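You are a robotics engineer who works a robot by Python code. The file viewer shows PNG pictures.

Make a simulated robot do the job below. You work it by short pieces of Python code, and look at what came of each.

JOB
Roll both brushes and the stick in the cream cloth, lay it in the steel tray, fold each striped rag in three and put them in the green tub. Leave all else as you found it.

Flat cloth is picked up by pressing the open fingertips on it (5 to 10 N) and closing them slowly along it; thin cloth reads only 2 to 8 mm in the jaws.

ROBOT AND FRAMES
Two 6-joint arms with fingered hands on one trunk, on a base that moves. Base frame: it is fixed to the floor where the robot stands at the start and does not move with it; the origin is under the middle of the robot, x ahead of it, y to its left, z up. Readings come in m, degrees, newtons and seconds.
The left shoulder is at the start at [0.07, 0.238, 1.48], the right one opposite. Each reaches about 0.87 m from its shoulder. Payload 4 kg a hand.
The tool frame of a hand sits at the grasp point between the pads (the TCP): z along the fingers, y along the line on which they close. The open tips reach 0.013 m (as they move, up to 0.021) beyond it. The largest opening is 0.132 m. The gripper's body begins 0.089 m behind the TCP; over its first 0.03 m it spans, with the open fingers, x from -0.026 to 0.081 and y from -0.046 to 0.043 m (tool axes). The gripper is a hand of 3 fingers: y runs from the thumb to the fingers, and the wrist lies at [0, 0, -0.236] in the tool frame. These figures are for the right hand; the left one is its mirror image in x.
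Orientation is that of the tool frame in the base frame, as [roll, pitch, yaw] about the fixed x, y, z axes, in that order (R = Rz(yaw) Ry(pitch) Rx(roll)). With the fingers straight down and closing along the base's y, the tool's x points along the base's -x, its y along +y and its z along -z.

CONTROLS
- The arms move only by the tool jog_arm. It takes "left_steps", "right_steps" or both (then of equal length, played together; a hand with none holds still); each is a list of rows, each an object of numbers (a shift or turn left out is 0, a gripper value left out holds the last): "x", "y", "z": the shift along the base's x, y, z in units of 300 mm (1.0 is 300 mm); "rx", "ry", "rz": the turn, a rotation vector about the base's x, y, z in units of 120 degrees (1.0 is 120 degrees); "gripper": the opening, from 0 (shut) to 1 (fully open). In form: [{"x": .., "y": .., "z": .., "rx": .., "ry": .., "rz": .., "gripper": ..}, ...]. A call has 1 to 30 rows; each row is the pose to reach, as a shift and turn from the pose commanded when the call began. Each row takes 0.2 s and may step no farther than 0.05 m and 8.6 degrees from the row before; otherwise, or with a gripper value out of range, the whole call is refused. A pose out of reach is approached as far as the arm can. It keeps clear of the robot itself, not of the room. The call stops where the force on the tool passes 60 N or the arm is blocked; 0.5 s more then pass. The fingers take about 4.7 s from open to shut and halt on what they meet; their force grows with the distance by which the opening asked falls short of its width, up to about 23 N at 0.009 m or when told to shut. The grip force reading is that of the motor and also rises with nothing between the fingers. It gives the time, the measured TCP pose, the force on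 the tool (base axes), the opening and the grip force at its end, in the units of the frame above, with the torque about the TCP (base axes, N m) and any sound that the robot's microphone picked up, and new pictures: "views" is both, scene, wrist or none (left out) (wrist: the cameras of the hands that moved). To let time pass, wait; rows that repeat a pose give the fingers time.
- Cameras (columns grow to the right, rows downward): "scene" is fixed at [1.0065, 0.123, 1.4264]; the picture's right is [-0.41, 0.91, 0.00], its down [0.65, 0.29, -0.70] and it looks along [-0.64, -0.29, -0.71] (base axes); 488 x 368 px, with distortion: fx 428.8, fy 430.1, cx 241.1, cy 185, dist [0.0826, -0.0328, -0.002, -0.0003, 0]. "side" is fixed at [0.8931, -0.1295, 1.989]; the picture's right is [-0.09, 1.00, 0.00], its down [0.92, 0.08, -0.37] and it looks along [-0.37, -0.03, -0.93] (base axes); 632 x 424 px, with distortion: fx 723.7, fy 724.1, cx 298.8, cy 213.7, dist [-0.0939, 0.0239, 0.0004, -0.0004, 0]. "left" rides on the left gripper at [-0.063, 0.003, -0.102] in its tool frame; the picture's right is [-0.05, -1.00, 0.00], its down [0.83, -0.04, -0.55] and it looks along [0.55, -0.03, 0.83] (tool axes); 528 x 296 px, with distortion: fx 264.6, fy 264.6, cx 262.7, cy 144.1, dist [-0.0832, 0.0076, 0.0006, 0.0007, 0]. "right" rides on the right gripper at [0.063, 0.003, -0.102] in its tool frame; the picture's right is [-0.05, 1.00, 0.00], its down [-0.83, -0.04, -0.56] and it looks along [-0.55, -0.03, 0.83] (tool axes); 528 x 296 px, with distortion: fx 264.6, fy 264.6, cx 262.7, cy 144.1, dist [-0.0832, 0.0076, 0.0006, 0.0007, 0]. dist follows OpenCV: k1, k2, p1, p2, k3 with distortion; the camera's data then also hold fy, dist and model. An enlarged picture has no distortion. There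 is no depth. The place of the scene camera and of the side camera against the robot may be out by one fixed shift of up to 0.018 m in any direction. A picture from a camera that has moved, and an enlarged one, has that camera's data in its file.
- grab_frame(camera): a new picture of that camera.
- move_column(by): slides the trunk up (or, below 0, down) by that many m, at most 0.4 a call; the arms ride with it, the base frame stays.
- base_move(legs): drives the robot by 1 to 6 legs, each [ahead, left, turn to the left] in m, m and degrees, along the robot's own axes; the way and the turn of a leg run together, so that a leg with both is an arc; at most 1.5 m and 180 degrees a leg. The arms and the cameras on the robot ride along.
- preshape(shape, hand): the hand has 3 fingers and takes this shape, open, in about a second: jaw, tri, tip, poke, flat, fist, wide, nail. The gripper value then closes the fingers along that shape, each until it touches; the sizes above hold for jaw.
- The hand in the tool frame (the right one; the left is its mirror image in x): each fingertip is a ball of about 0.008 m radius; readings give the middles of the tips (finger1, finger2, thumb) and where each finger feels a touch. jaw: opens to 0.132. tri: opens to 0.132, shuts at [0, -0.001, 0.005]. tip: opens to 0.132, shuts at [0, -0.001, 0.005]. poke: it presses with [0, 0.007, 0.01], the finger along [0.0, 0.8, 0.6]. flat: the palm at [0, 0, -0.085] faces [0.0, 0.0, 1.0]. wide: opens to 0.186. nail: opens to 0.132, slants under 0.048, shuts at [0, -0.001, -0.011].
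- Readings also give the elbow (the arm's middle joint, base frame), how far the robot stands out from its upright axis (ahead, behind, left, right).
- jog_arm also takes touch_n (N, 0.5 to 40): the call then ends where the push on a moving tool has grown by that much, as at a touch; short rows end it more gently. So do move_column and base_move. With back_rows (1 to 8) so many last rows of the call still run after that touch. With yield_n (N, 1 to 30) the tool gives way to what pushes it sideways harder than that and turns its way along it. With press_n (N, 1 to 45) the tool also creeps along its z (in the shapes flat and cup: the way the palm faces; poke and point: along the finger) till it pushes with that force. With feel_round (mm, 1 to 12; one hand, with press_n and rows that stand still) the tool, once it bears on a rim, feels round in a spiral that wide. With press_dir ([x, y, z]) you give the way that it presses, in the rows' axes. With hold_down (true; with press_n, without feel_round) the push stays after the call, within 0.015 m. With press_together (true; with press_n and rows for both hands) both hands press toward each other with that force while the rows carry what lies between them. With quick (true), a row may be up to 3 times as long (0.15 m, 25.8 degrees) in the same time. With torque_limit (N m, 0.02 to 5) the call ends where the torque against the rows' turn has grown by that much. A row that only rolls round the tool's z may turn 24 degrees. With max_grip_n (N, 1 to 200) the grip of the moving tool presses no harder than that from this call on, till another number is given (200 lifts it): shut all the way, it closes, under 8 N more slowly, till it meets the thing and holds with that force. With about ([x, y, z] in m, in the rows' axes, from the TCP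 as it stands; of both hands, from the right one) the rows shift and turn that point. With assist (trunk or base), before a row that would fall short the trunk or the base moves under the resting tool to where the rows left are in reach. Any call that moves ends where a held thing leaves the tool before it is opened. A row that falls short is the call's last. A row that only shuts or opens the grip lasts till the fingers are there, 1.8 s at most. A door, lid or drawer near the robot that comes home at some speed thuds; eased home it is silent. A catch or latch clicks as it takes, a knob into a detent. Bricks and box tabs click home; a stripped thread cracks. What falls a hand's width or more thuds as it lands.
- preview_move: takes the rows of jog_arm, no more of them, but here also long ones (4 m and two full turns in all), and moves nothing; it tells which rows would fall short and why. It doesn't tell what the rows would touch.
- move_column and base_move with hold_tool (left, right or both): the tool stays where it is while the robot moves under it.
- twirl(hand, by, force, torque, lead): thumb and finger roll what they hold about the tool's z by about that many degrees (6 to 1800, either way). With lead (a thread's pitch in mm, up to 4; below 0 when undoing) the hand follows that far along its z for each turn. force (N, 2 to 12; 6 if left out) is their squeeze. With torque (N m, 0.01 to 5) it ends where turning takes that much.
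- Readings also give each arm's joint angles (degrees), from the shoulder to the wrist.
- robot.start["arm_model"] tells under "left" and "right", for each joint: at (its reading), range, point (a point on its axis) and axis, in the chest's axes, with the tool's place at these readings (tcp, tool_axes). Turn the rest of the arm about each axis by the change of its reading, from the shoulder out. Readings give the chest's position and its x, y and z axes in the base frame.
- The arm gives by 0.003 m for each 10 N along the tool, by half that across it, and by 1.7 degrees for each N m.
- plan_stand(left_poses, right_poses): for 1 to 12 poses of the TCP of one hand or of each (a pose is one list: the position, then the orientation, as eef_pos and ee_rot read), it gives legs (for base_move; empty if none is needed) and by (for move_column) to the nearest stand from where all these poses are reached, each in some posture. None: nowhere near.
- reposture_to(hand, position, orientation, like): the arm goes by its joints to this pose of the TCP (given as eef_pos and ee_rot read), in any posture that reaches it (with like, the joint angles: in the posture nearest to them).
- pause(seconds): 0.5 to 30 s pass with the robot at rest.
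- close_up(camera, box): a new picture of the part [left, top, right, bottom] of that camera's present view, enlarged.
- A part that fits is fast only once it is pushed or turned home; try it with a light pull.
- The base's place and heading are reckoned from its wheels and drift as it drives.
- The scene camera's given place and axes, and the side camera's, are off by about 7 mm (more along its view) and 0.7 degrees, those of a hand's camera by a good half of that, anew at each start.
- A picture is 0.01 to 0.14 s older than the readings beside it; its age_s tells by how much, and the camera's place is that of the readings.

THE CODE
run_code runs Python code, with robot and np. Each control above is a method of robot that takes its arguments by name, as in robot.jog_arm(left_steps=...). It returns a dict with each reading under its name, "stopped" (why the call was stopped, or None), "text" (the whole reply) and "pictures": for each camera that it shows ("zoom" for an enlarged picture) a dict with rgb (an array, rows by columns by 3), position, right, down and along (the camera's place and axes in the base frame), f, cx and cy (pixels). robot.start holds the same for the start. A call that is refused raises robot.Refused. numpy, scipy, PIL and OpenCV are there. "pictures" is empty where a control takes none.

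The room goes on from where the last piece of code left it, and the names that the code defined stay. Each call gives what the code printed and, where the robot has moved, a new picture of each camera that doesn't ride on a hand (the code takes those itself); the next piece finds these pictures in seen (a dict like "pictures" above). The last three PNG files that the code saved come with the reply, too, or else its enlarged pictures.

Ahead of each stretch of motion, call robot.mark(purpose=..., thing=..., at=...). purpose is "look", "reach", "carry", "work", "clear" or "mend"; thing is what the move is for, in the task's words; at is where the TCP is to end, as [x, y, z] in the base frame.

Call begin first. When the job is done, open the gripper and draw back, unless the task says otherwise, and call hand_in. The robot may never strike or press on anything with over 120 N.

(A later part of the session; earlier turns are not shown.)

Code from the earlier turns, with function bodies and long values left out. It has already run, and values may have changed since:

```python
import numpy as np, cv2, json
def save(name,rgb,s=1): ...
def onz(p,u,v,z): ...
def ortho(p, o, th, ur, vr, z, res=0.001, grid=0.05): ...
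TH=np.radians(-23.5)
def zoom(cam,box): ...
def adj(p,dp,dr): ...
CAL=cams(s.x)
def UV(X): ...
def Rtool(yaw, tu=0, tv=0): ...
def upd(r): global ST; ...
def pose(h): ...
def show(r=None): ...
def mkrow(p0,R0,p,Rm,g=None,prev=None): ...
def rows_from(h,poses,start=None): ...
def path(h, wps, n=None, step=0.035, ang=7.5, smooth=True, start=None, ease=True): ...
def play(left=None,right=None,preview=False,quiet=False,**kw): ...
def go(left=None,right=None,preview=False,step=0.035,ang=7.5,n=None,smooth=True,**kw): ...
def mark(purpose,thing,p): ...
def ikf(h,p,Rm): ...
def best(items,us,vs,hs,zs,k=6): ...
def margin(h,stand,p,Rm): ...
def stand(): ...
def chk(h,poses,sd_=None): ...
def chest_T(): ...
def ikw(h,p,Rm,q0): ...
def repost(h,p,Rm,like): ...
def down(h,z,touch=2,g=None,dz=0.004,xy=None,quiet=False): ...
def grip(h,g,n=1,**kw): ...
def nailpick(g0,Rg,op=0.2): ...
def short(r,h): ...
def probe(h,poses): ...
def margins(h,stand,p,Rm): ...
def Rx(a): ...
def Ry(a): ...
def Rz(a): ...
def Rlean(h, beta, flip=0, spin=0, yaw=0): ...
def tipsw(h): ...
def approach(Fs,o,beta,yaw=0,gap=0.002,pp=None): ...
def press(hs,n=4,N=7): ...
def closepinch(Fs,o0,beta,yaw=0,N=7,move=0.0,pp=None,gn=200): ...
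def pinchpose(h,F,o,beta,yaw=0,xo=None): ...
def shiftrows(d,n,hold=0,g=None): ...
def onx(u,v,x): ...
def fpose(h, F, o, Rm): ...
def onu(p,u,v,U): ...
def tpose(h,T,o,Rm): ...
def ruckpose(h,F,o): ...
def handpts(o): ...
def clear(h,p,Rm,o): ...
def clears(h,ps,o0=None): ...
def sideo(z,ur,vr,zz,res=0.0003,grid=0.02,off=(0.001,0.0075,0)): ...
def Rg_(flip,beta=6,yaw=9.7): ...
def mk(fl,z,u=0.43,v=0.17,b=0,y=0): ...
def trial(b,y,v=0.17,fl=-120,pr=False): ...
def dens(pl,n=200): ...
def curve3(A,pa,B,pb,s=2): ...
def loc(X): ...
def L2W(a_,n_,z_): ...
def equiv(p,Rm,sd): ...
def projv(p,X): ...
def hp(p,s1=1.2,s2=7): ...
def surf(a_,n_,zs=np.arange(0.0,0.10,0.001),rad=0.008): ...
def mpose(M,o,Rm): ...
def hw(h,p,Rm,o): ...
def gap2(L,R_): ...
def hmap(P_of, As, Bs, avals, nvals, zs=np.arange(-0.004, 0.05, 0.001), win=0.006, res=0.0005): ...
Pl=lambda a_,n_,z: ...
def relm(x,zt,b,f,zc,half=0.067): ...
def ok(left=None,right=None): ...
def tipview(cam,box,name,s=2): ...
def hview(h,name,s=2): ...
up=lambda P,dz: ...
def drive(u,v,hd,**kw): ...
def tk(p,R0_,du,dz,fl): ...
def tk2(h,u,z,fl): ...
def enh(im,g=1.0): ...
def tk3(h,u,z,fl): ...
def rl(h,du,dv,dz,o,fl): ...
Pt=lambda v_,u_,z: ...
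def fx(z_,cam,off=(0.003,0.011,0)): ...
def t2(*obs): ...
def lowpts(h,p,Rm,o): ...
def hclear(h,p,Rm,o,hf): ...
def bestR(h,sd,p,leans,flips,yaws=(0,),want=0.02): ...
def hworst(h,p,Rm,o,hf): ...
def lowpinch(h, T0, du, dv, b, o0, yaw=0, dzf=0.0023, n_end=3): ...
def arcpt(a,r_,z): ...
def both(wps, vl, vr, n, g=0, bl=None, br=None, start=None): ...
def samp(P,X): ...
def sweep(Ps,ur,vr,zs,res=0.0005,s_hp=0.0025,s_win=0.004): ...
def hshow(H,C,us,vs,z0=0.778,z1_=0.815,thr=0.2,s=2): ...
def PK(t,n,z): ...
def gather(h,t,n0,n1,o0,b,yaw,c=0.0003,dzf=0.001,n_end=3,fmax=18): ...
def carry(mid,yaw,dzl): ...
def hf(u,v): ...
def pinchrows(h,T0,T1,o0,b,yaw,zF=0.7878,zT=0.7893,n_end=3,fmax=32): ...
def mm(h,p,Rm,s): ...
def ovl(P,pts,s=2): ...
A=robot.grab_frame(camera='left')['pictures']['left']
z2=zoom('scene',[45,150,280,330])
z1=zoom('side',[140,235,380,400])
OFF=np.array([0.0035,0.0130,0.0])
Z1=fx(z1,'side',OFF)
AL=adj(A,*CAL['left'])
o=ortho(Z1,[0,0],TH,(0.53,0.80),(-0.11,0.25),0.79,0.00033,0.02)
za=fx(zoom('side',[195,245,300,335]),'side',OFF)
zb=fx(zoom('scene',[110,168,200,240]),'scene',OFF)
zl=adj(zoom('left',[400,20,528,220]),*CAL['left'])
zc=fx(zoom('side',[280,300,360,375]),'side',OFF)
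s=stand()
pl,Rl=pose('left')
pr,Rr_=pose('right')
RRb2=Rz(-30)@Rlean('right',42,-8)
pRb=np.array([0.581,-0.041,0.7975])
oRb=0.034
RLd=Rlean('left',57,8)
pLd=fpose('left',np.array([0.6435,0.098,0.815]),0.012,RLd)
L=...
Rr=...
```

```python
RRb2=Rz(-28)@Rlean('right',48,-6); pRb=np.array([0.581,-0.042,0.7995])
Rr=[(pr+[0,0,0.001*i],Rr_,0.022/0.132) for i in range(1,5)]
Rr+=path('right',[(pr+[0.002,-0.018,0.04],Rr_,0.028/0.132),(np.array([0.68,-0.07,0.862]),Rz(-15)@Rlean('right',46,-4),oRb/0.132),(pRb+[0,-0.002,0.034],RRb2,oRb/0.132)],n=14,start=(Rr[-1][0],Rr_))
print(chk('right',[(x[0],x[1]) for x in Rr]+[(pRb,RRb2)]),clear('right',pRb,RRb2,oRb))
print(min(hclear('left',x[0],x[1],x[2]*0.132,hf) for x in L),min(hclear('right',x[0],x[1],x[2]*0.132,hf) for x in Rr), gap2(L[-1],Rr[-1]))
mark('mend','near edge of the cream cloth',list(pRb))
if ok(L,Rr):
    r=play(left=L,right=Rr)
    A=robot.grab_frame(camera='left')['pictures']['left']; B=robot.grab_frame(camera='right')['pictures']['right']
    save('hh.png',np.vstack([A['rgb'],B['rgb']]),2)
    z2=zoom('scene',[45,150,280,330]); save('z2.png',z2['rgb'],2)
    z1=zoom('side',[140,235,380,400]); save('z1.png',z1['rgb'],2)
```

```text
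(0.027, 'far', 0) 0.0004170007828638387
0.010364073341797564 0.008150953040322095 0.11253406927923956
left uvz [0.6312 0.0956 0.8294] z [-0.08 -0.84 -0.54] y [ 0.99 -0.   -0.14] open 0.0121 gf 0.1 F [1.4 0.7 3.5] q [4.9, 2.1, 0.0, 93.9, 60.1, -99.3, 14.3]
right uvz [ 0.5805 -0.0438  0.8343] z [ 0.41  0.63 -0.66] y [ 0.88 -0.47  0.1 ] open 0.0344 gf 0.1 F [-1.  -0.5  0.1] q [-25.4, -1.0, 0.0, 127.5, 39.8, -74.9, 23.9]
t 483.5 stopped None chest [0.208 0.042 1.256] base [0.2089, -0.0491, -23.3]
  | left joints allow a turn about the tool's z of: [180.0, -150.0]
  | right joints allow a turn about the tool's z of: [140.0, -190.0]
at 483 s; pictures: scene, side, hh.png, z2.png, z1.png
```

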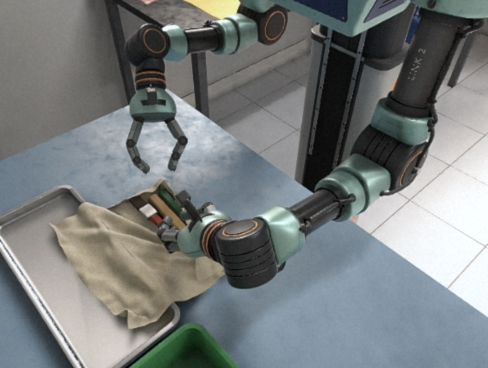

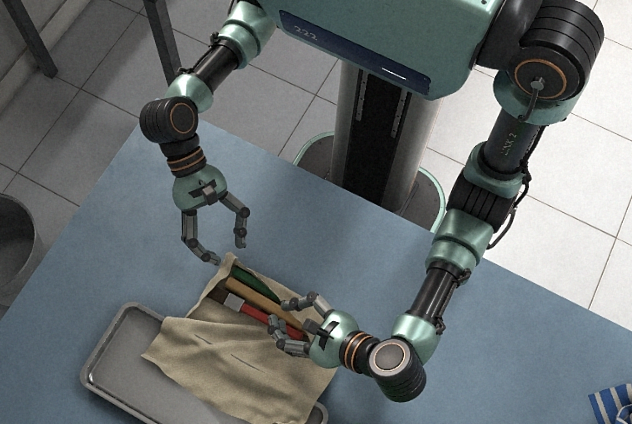

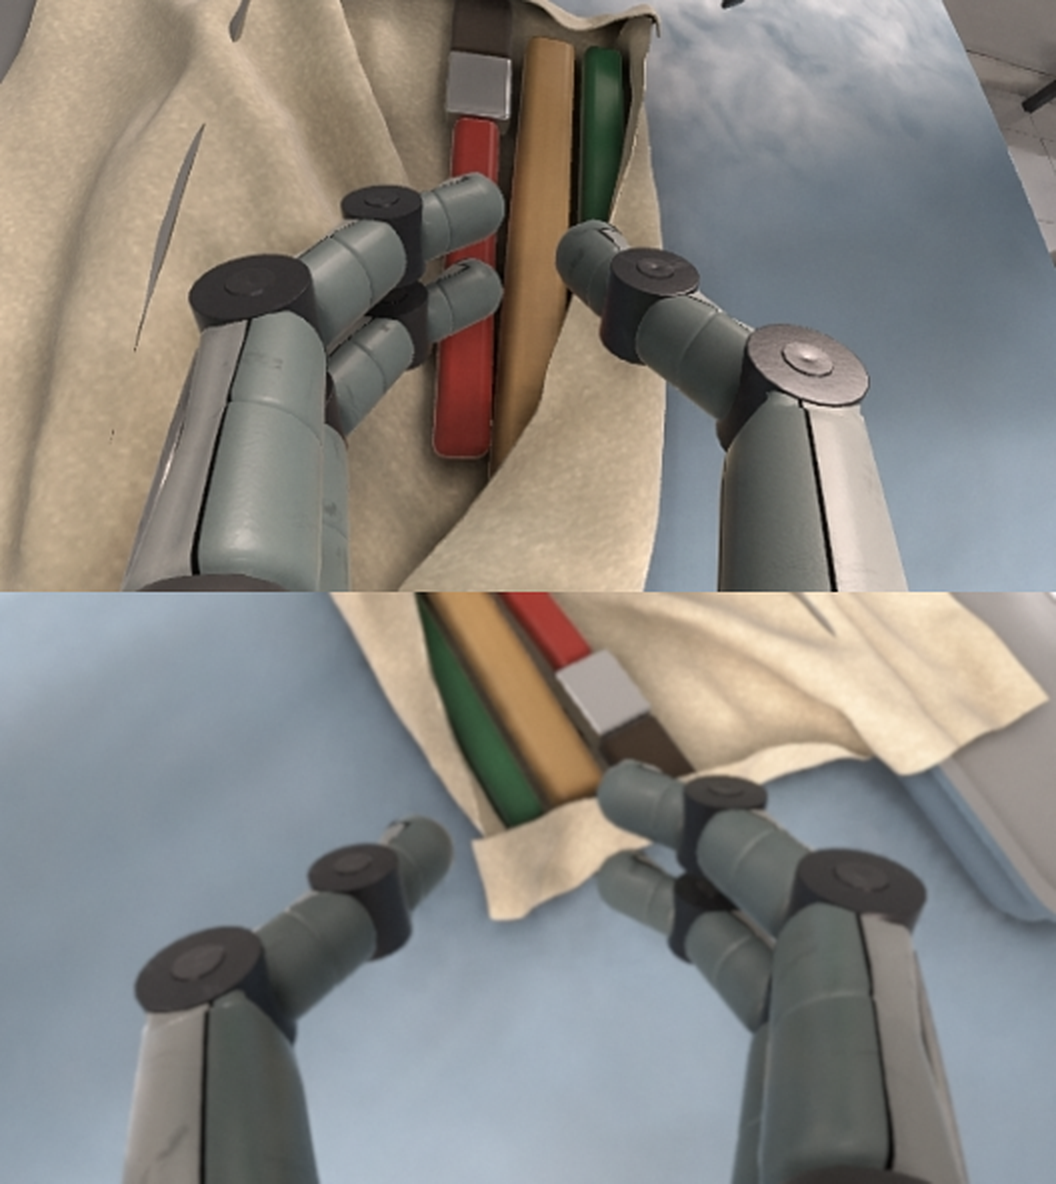

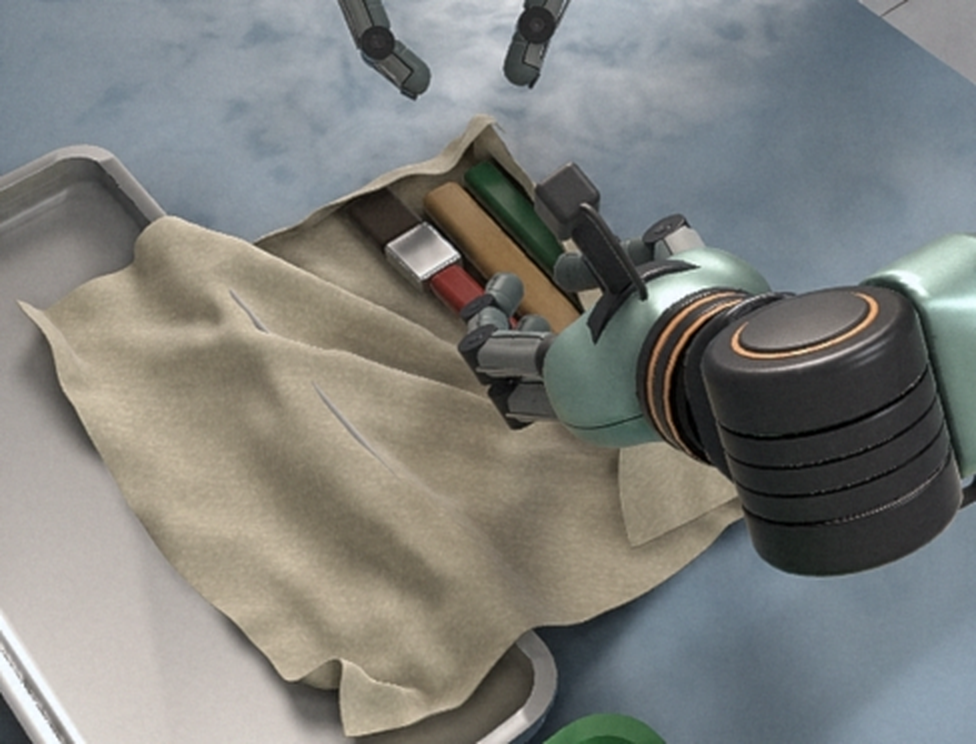

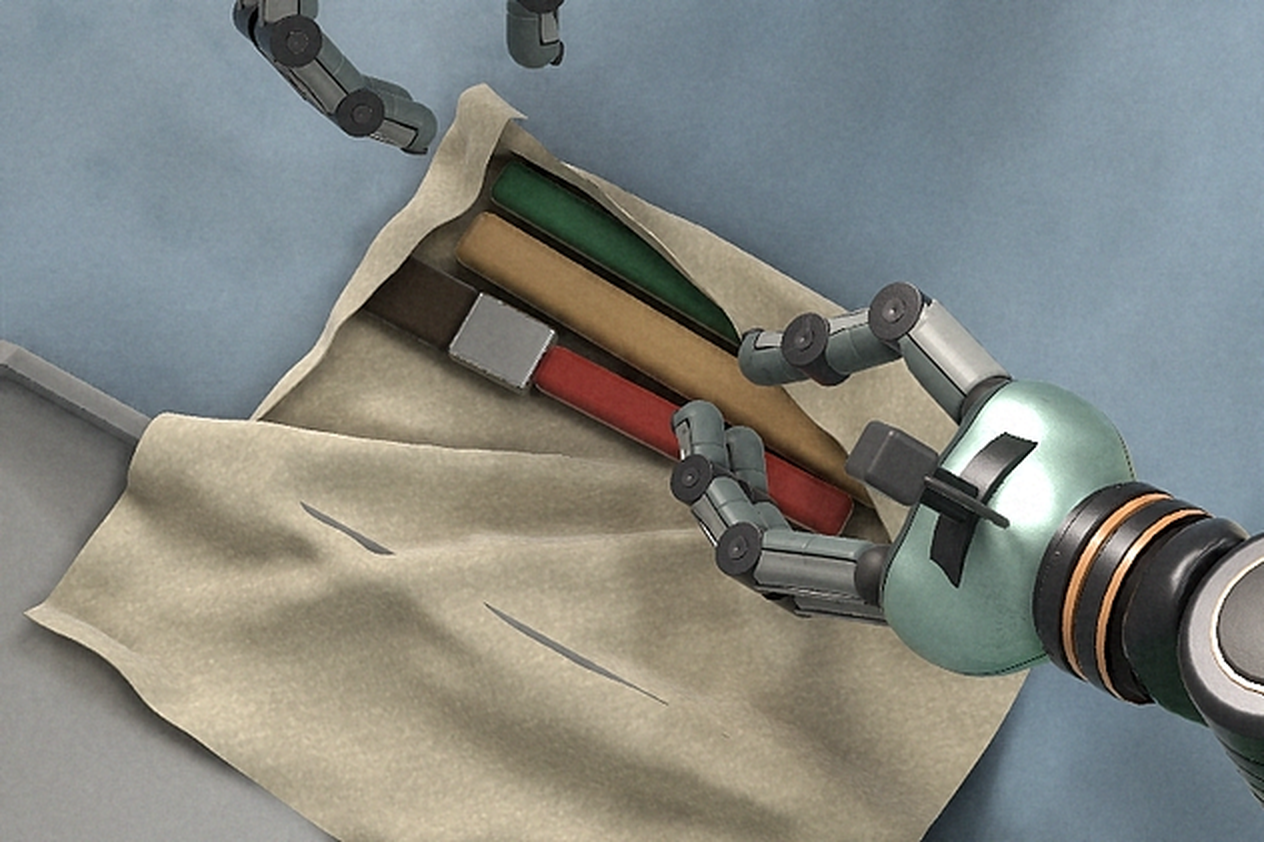

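```python
Rr=path('right',[(pRb,RRb2,oRb/0.132)],n=4)
for i in range(1,10):
    o=max(oRb-0.0055*i,0); Rr.append((pRb+np.array([-0.001,0.0015,-0.0005])*min(i/6,1),RRb2,o/0.132))
pq=Rr[-1][0]
Rr+=[(pq+np.array([-0.008,-0.014,0.005])*k/3,RRb2,0) for k in (1,2,3)]
pLd2=fpose('left',np.array([0.6435,0.098,0.8045]),0.012,RLd)
L=path('left',[(pLd2,RLd,0.012/0.132)],n=4); L+=[L[-1]]*(len(Rr)-len(L))
r=play(left=L,right=Rr)
A=robot.grab_frame(camera='left')['pictures']['left']; B=robot.grab_frame(camera='right')['pictures']['right']
save('hh.png',np.vstack([A['rgb'],B['rgb']]),2)
z2=zoom('scene',[100,150,240,260]); save('z2.png',z2['rgb'],2)
```

```text
left uvz [0.632  0.0961 0.819 ] z [-0.07 -0.84 -0.54] y [ 0.99  0.01 -0.14] open 0.0121 gf 0.0 F [1.9 0.8 3.2] q [4.4, 2.3, 0.0, 92.4, 60.2, -97.7, 12.6]
right uvz [ 0.5724 -0.0549  0.8035] z [ 0.41  0.62 -0.67] y [ 0.88 -0.47  0.11] open 0.004 gf 7.0 F [-1.2 -0.4  0.1] q [-27.3, 2.2, 0.0, 123.5, 42.6, -69.4, 21.1]
t 488.1 stopped None chest [0.208 0.042 1.256] base [0.2089, -0.0491, -23.3]
  | left joints allow a turn about the tool's z of: [180.0, -160.0]
  | right joints allow a turn about the tool's z of: [150.0, -190.0]
at 488 s; pictures: scene, side, hh.png, z2.png
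```

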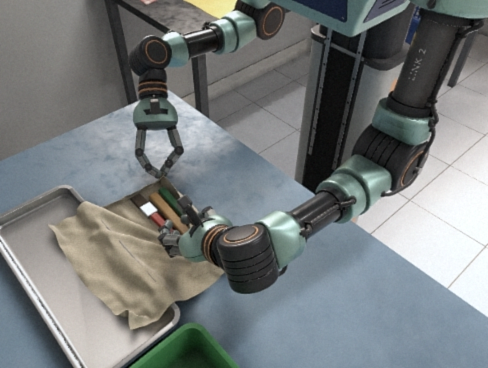

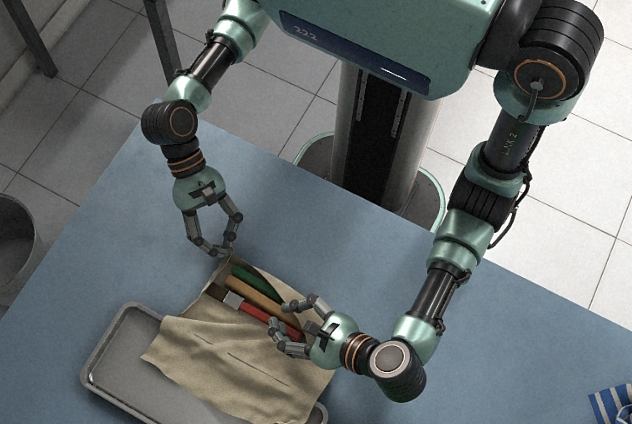

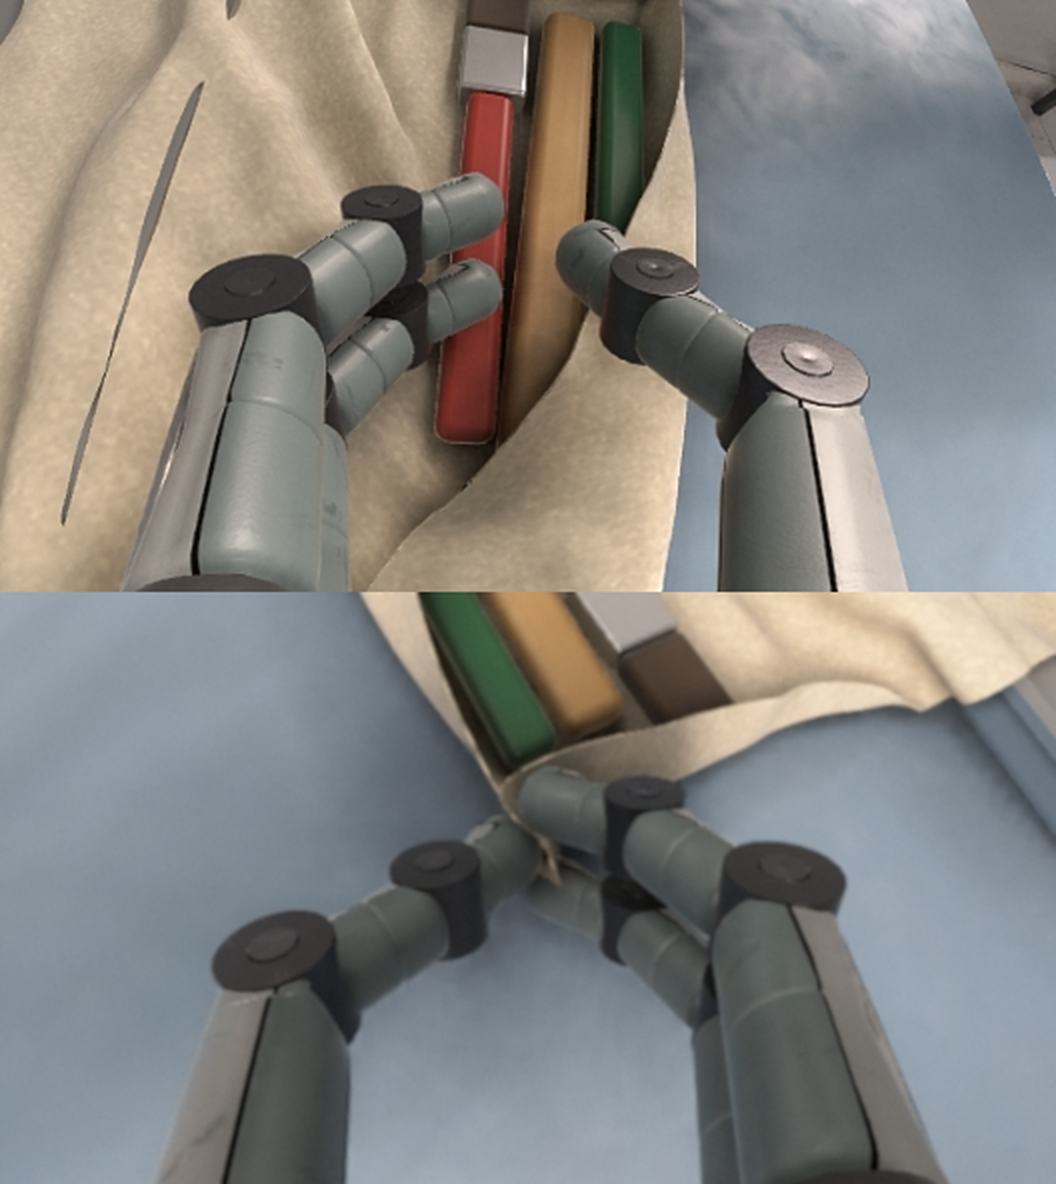

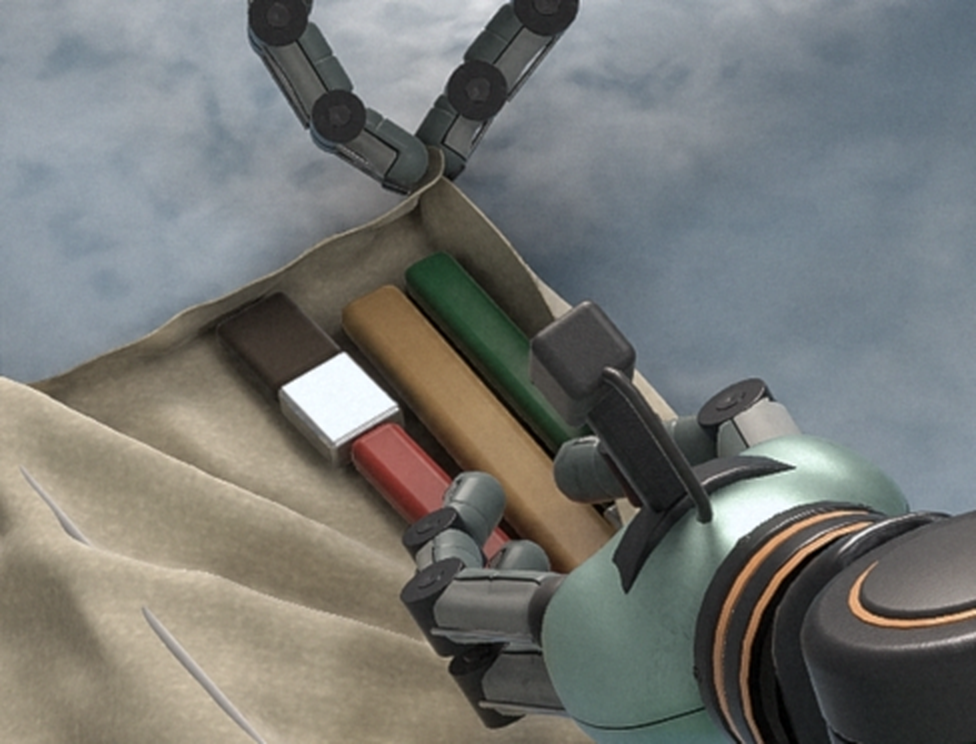

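```python
mark('mend','red brush',[0.632,0.12,0.813])
p0=pLd2+[-0.0005,0,0]
r=play(left=[(p0+[0,0,-0.002*i],RLd,0.012/0.132) for i in range(1,6)],touch_n=2.0)
print(tipsw('left'))
```

```text
left uvz [0.6308 0.0954 0.8145] z [-0.08 -0.84 -0.54] y [ 0.99 -0.   -0.14] open 0.0121 gf 0.1 F [2.  1.  3.6] q [4.5, 2.1, 0.0, 91.5, 60.0, -97.7, 11.6]
right uvz [ 0.5725 -0.0549  0.8035] z [ 0.41  0.62 -0.67] y [ 0.88 -0.47  0.11] open 0.004 gf 7.4 F [-1.2 -0.1  0.2] q [-27.3, 2.2, 0.0, 123.5, 42.6, -69.4, 21.1]
t 489.5 stopped stopped in row 5 (left hand): the force on the tool changed by as much as was asked; the commanded pose now lies on the row's line, as far along as the tool got chest [0.208 0.042 1.256] base [0.2089, -0.0491, -23.3]
  | left_touch: [-, [0.0165, 0.012, 0.0146], -]
  | left joints allow a turn about the tool's z of: [180.0, -160.0]
  | stopped in row 5 (left hand): the force on the tool changed by as much as was asked; the commanded pose now lies on the row's line, as far along as the tool got
[[0.64649148 0.08529015 0.82023147]
 [0.64316759 0.09777265 0.80070843]
 [0.61565606 0.09219683 0.81484584]]
at 490 s; pictures: scene, side
```

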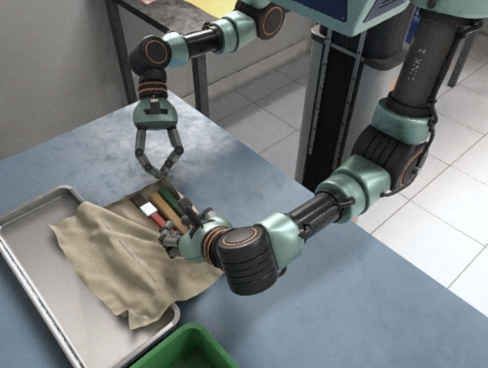

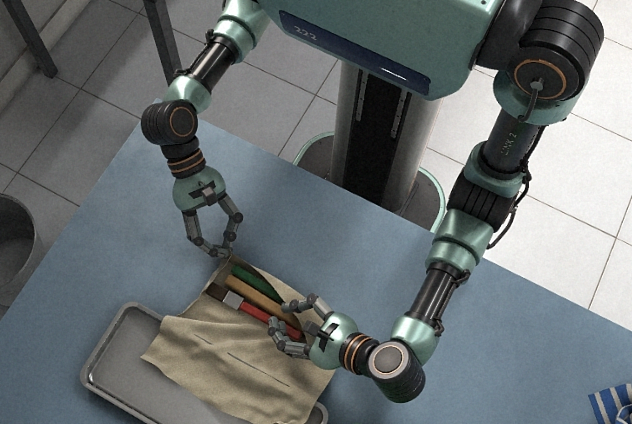

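```python
p0,_R=pose('left')
L=[(p0+[0,0,-0.001],RLd,0.012/0.132)]+[(p0+[0,0.006*i,-0.001],RLd,0.012/0.132) for i in range(1,5)]
r=play(left=L)
A=hview('left','hl.png')
z1=zoom('side',[180,235,340,360]); save('z1.png',z1['rgb'],2)
```

```text
left uvz [0.6312 0.1195 0.8145] z [-0.08 -0.84 -0.54] y [ 0.99 -0.   -0.14] open 0.0115 gf 0.3 F [2.  0.5 6.3] q [4.7, 6.1, 0.0, 90.8, 64.1, -97.5, 11.2]
right uvz [ 0.5723 -0.0548  0.8035] z [ 0.41  0.62 -0.67] y [ 0.88 -0.47  0.11] open 0.004 gf 7.6 F [-1.2 -0.4 -0.1] q [-27.2, 2.2, 0.0, 123.4, 42.6, -69.4, 21.1]
t 490.9 stopped None chest [0.208 0.042 1.256] base [0.2089, -0.0491, -23.3]
  | left_touch: [-, [0.0158, 0.0121, 0.0143], -]
  | left joints allow a turn about the tool's z of: [180.0, -160.0]
at 491 s; pictures: scene, side, hl.png, z1.png
```

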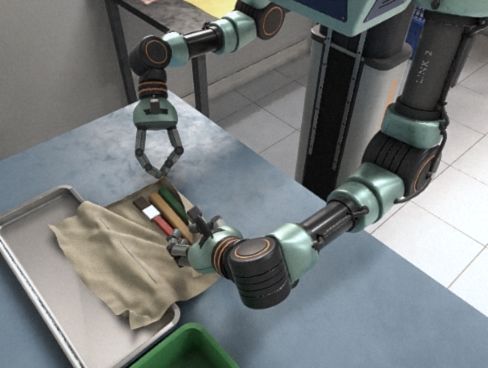

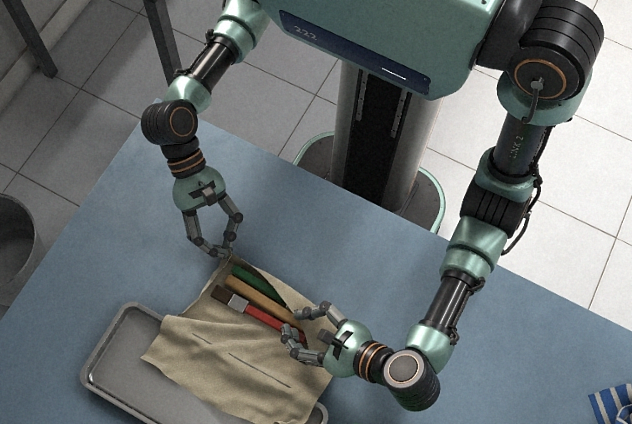

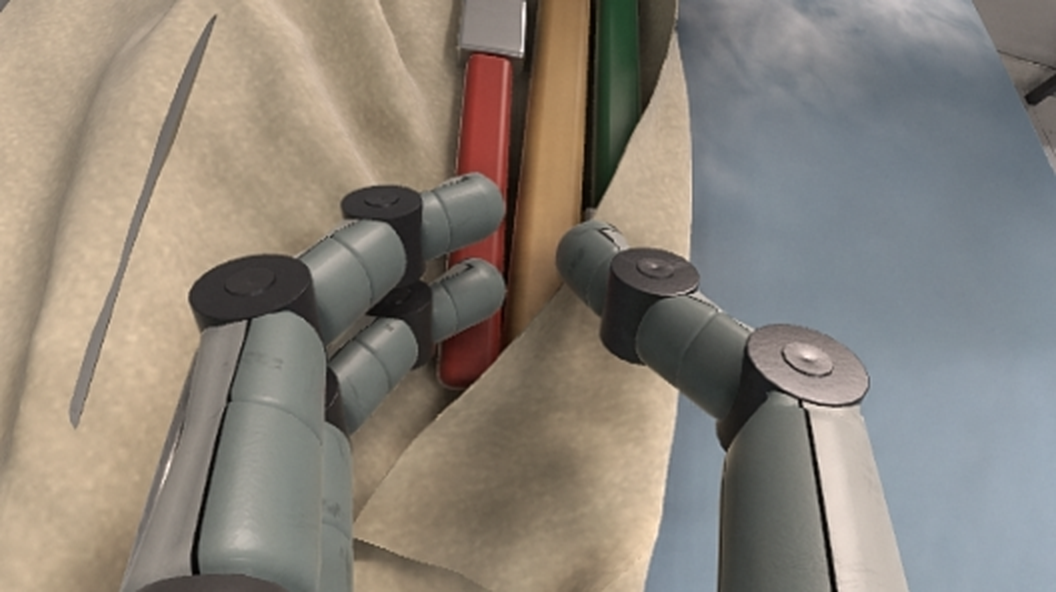

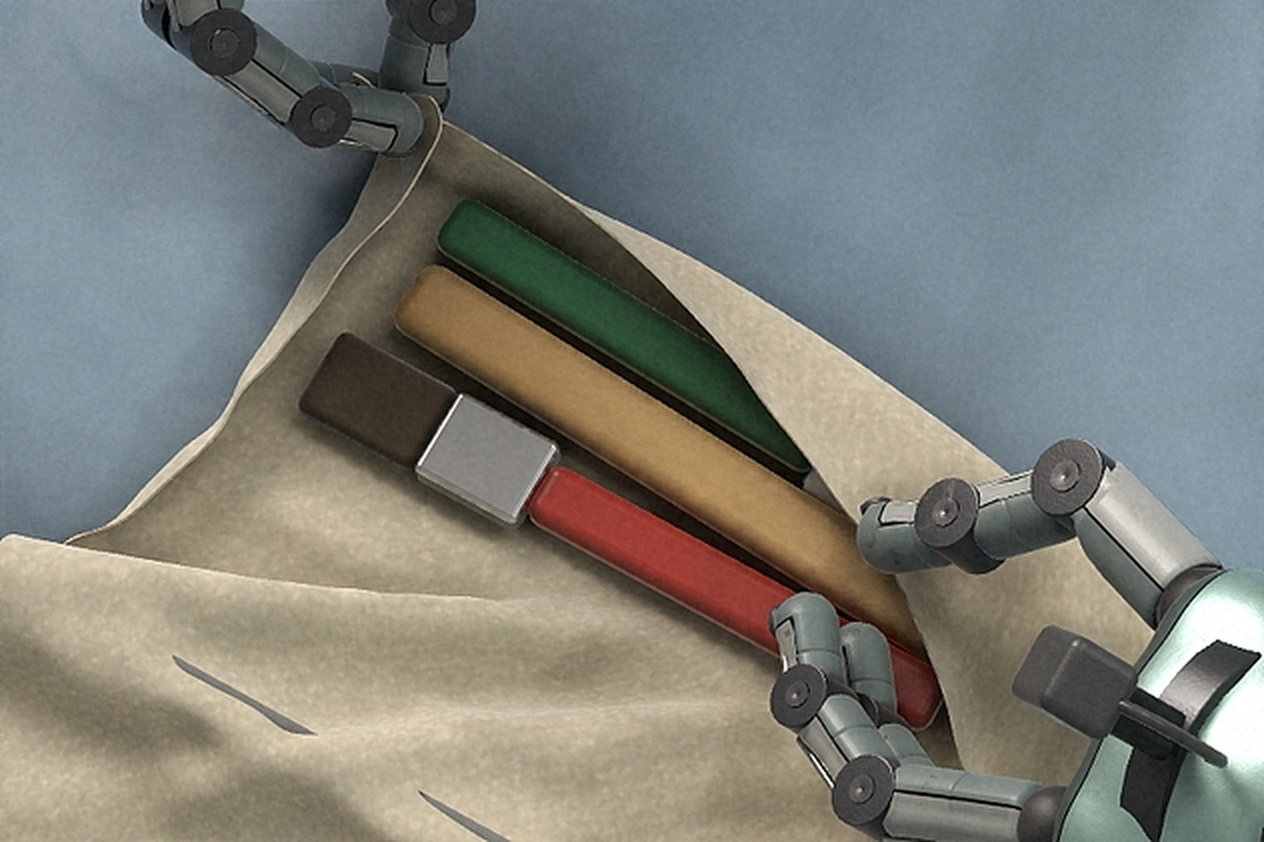

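```python
L=[(p0+[0,0.024+0.0055*i,-0.0012],RLd,0.012/0.132) for i in range(1,3)]
L+=[(p0+[0,0.036,0.006],RLd,0.02/0.132)]
RLf=Rz(-20)@Rlean('left',42,14); oLf=0.026
L+=path('left',[(np.array([0.645,0.168,0.838]),RLf,oLf/0.132)],n=4,start=(L[-1][0],RLd))
print(chk('left',[(x[0],x[1]) for x in L]))
r=play(left=L)
A=hview('left','hl.png')
z1=zoom('side',[180,235,360,380]); save('z1.png',z1['rgb'],2)
zl=adj(zoom('left',[180,60,360,240]),*CAL['left']); save('zl.png',zl['rgb'],2)
```

```text
(-0.032, 'wrist', 6)
Traceback (most recent call last):
  File "code258", line 6, in <module>
    r=play(left=L)
  File "code7", line 68, in play
    r=upd(robot.jog_arm(**a,**kw))
          ~~~~~~~~~~~~~^^^^^^^^^^
Refused: row 5 steps farther than a row can; nothing moved
at 495 s; pictures: scene, side
```

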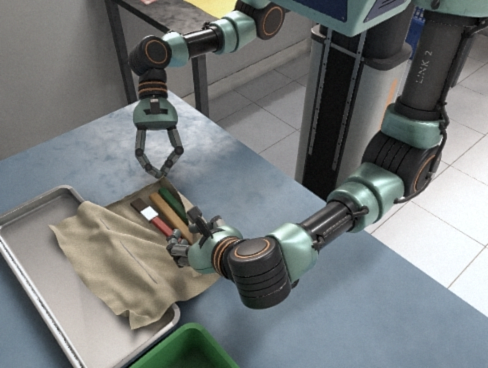

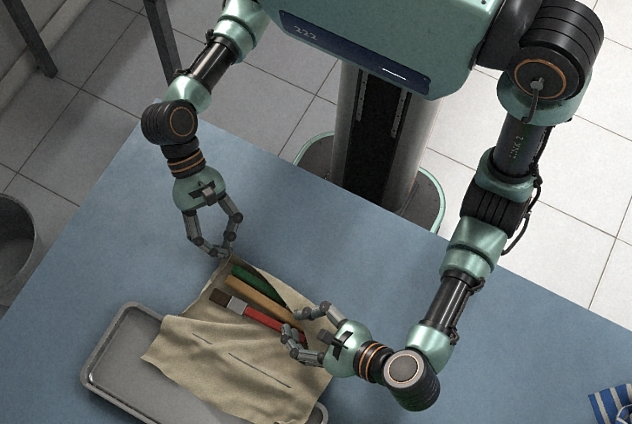

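```python
L=[(p0+[0,0.024+0.0055*i,-0.0012],RLd,0.012/0.132) for i in range(1,3)]
L+=[(p0+[0,0.036,0.006],RLd,0.02/0.132)]
RLf=Rlean('left',48,10); oLf=0.026
L+=path('left',[(np.array([0.645,0.172,0.836]),RLf,oLf/0.132)],n=4,start=(L[-1][0],RLd))
print(chk('left',[(x[0],x[1]) for x in L]))
if ok(L):
    r=play(left=L)
    A=hview('left','hl.png')
    z1=zoom('side',[180,235,360,380]); save('z1.png',z1['rgb'],2)
    zl=adj(zoom('left',[180,60,360,240]),*CAL['left']); save('zl.png',zl['rgb'],2)
```

```text
(0.042, 'wrist', 6)
left uvz [0.6455 0.1719 0.8348] z [-0.12 -0.74 -0.66] y [ 0.98 -0.   -0.17] open 0.026 gf 0.1 F [1.5 0.6 2.8] q [9.5, 11.5, 0.0, 93.1, 61.8, -104.5, 17.2]
right uvz [ 0.5723 -0.0547  0.8035] z [ 0.41  0.62 -0.67] y [ 0.88 -0.47  0.11] open 0.004 gf 7.6 F [-1.2  0.  -0.1] q [-27.3, 2.2, 0.0, 123.5, 42.6, -69.4, 21.1]
t 500.9 stopped None chest [0.209 0.042 1.256] base [0.2089, -0.0491, -23.3]
  | left joints allow a turn about the tool's z of: [190.0, -150.0]
at 501 s; pictures: scene, side, hl.png, z1.png, zl.png
```

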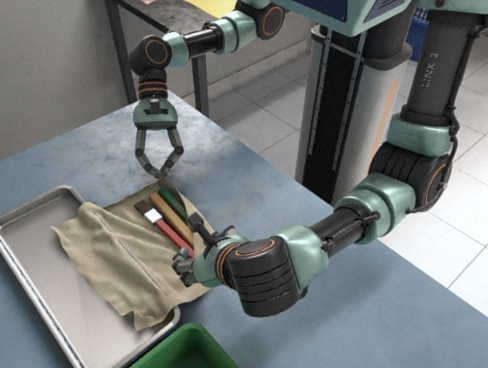

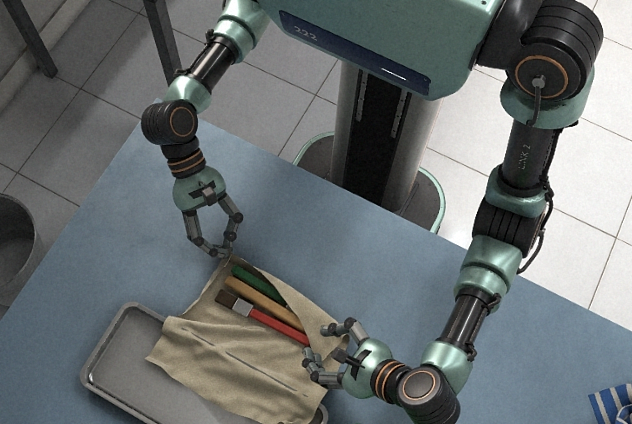

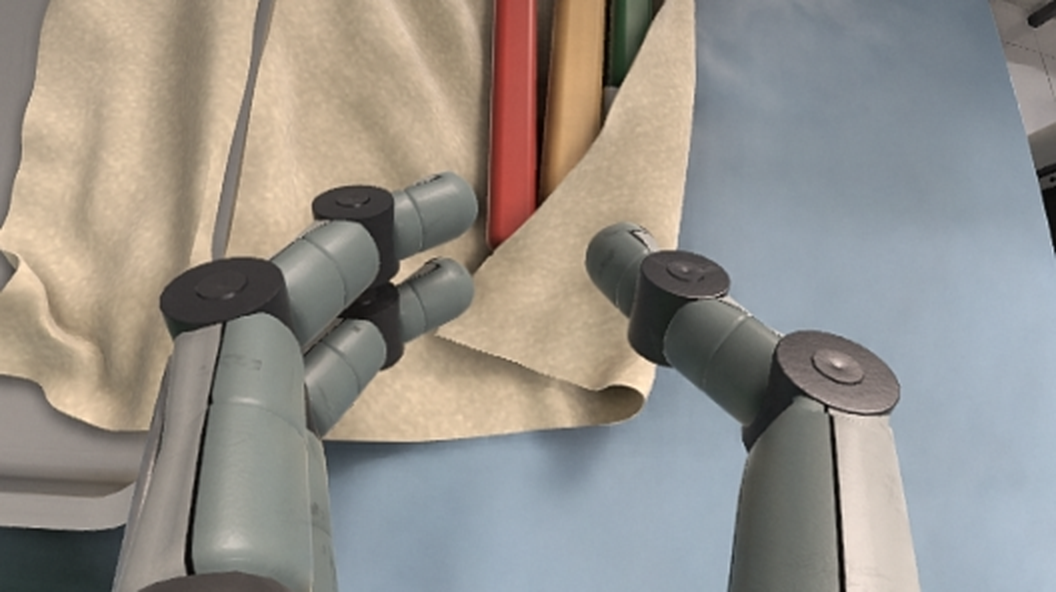

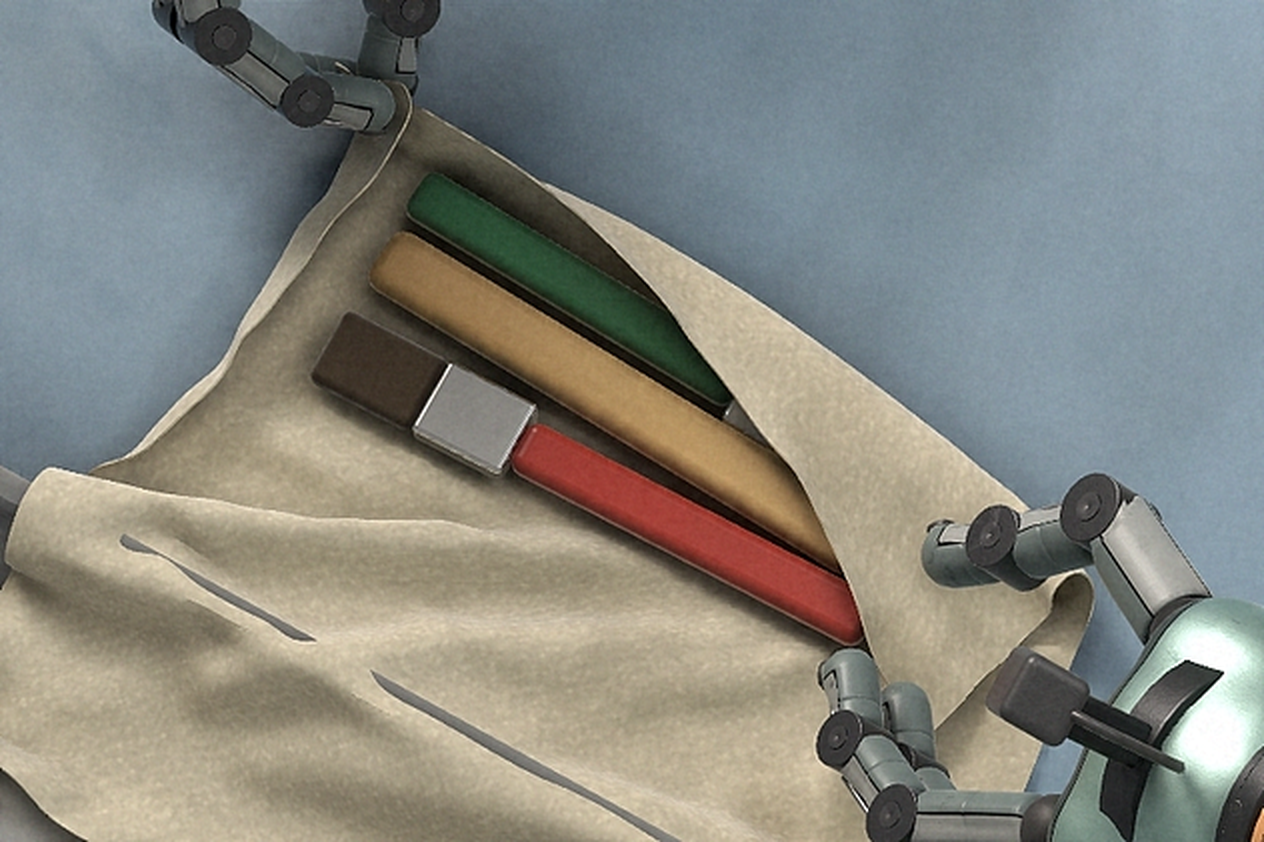

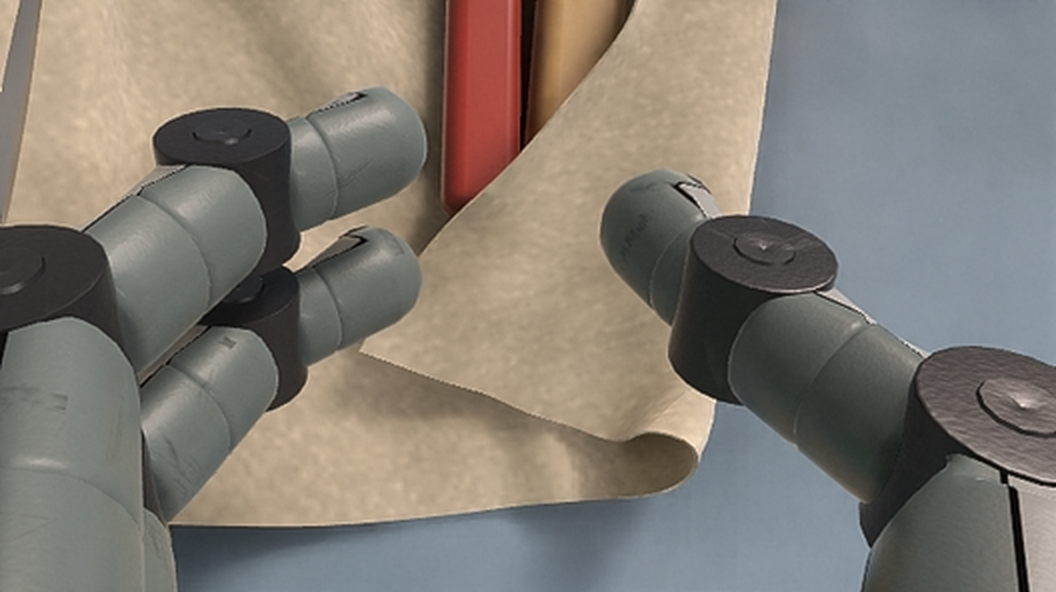

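```python
zc=fx(zoom('side',[285,305,355,370]),'side',OFF); save('zc.png',zc['rgb'],2)
Z1=fx(z1,'side',OFF)
print('side',curve3(Z1,[(1050,598),(1025,640),(980,693),(945,732)],zl,[(358,350),(420,372),(480,392),(550,422),(615,442)]))
print('true',curve3(Z1,[(800,480),(825,535),(848,585),(862,630),(870,655)],zl,[(640,0),(610,45),(560,105),(520,152),(455,212),(420,252),(385,305),(358,350)]))
for z in (0.785,0.79,0.795,0.80): print(z,UV(onz(zl,358/2,350/2,z)),UV(onz(zl,420/2,252/2,z)),UV(onz(zl,455/2,212/2,z)))
print(tipsw('left'))
```

```text
side [[0.61255801 0.19623244 0.7947     0.0006    ]
 [0.6405485  0.19957048 0.8621     0.        ]
 [0.66355507 0.19681586 0.8863     0.        ]
 [0.66356327 0.18776876 0.82       0.0024    ]]
true [[0.6168702  0.11785097 0.7976     0.        ]
 [0.6265948  0.13134809 0.7927     0.        ]
 [0.63650681 0.1441634  0.7939     0.        ]
 [0.64524266 0.15341406 0.7897     0.        ]
 [0.64940524 0.15838628 0.7845     0.0001    ]]
0.785 [0.6608198  0.18011133 0.785     ] [0.65015714 0.15959779 0.785     ] [0.64354304 0.15047557 0.785     ]
0.79 [0.66101303 0.18092186 0.79      ] [0.65067642 0.16103558 0.79      ] [0.64426456 0.1521923  0.79      ]
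0.795 [0.66120627 0.18173238 0.795     ] [0.65119569 0.16247336 0.795     ] [0.64498608 0.15390902 0.795     ]
0.8 [0.6613995  0.18254291 0.8       ] [0.65171496 0.16391115 0.8       ] [0.6457076  0.15562574 0.8       ]
[[0.66734932 0.16058106 0.83631856]
 [0.66505601 0.17605553 0.81848989]
 [0.6231876  0.1694071  0.83568333]]
at 501 s; pictures: zc.png
```

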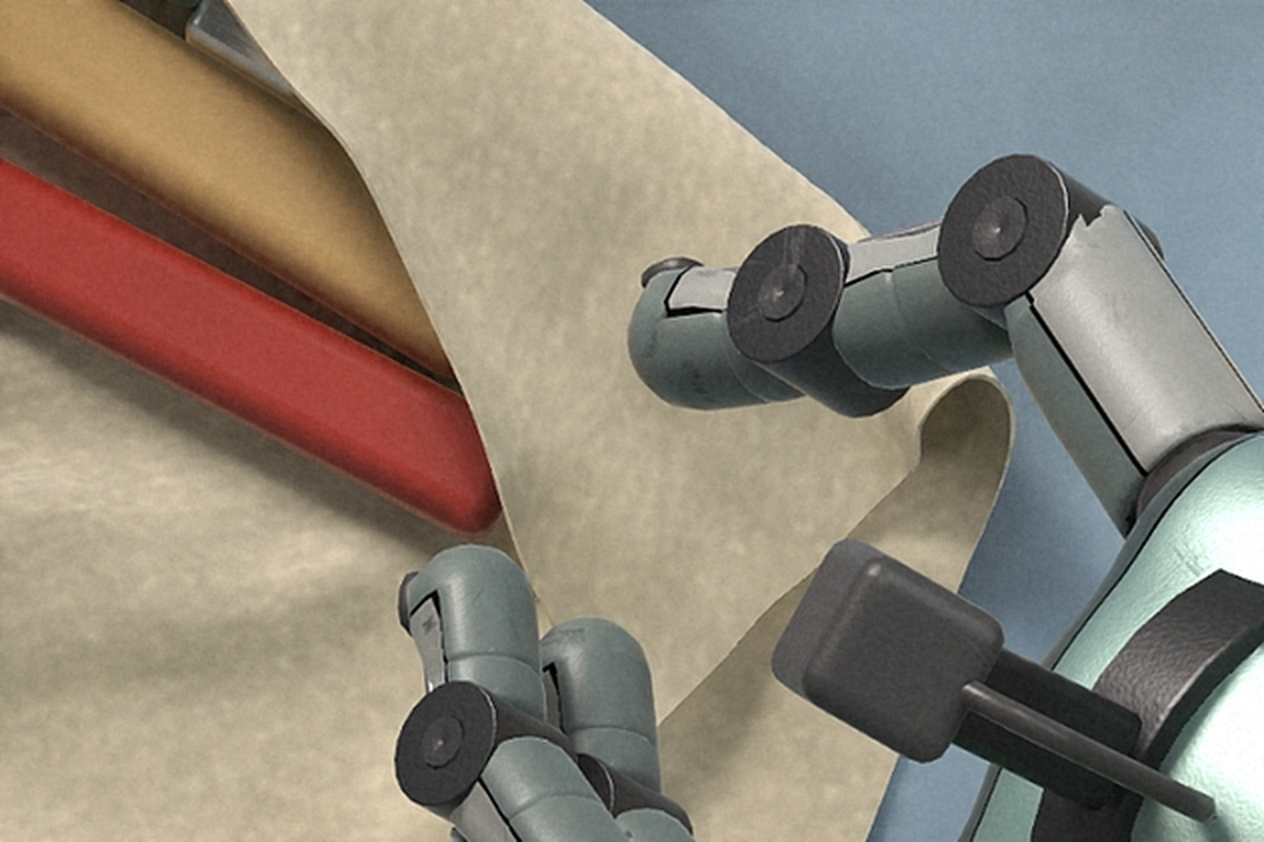

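```python
def rowsTF(h,T0,T1,zF0,zF1,o0,b,yaw,n_end=3,fr=(-35,25),step=0.005):
    rows=[]; N=int(np.ceil(o0/step))
    for i in range(N+1+n_end):
        a=min(i/N,1); o=o0*(1-a); oe=max(o,0.002)
        T=np.array(T0)+(np.array(T1)-np.array(T0))*a; zF=zF0+(zF1-zF0)*a
        fs=np.linspace(fr[0],fr[1],121); err=[]
        for f in fs:
            Rm=Rz(yaw)@Rlean(h,b,f); p=tpose(h,T,oe,Rm); F=p-fpose(h,np.zeros(3),oe,Rm); err.append(abs(F[2]-zF))
        f=fs[int(np.argmin(err))]; Rm=Rz(yaw)@Rlean(h,b,f); p=tpose(h,T,oe,Rm)
        rows.append((p,Rm,o/0.132))
    return rows
gL=rowsTF('left',(0.616,0.152,0.8015),(0.630,0.160,0.8012),0.7905,0.7915,0.043,48,16)
for x in gL[::2]:
    o=max(x[2]*0.132,0.002); print(round(o,3),np.round(x[0]-tpose('left',np.zeros(3),o,x[1]),4),np.round(x[0]-fpose('left',np.zeros(3),o,x[1]),4),np.round(x[1][:,1],2),round(float(hclear('left',x[0],x[1],o,hf)),4))
print(chk('left',[(x[0],x[1]) for x in gL]))
```

```text
0.043 [0.616  0.152  0.8015] [0.6714 0.1755 0.7903] [ 0.96  0.28 -0.03] 0.0008
0.033 [0.6191 0.1538 0.8014] [0.6653 0.1746 0.7905] [ 0.96  0.28 -0.03] 0.001
0.024 [0.6222 0.1556 0.8014] [0.6594 0.1738 0.7911] [ 0.96  0.28 -0.02] 0.0016
0.014 [0.6253 0.1573 0.8013] [0.6533 0.1729 0.7912] [ 0.96  0.28 -0.02] 0.0017
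0.005 [0.6284 0.1591 0.8012] [0.6473 0.1721 0.7915] [ 0.96  0.28 -0.01] 0.002
0.002 [0.63   0.16   0.8012] [0.6462 0.1722 0.7914] [ 0.96  0.28 -0.01] 0.0019
0.002 [0.63   0.16   0.8012] [0.6462 0.1722 0.7914] [ 0.96  0.28 -0.01] 0.0019
(0.082, 'ring', 8)
at 501 s; pictures: none, as the robot has not moved
```

```python
mark('mend','near edge of the cream cloth',list(gL[-1][0]))
L=path('left',[(gL[0][0]+[0,0,0.012],gL[0][1],gL[0][2]),gL[0]],n=6)+gL[1:]
for k in (1,2,3): L.append((gL[-1][0]+np.array([-0.005,0.002,0.006])*k,gL[-1][1],0))
if ok(L):
    r=play(left=L)
    A=hview('left','hl.png')
    z1=zoom('side',[180,235,360,380]); save('z1.png',z1['rgb'],2)
    z2=zoom('scene',[100,150,270,310]); save('z2.png',z2['rgb'],2)
```

```text
left uvz [0.6432 0.1631 0.8036] z [ 0.19 -0.72 -0.67] y [ 0.96  0.28 -0.02] open 0.0313 gf 0.1 F [1.7 0.7 2.8] q [-4.4, 10.9, 0.0, 104.1, 56.3, -83.9, 20.4]
right uvz [ 0.5723 -0.0547  0.8035] z [ 0.41  0.62 -0.67] y [ 0.88 -0.46  0.11] open 0.004 gf 7.3 F [-1.2 -0.4  0. ] q [-27.2, 2.2, 0.0, 123.4, 42.6, -69.5, 21.1]
t 503.4 stopped stopped in row 8 (left hand): the held thing left the tool; the commanded pose is now the measured one chest [0.208 0.042 1.256] base [0.2089, -0.0491, -23.3]
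  | left joints allow a turn about the tool's z of: [190.0, -150.0]
  | stopped in row 8 (left hand): the held thing left the tool; the commanded pose is now the measured one
at 504 s; pictures: scene, side, hl.png, z1.png, z2.png
```

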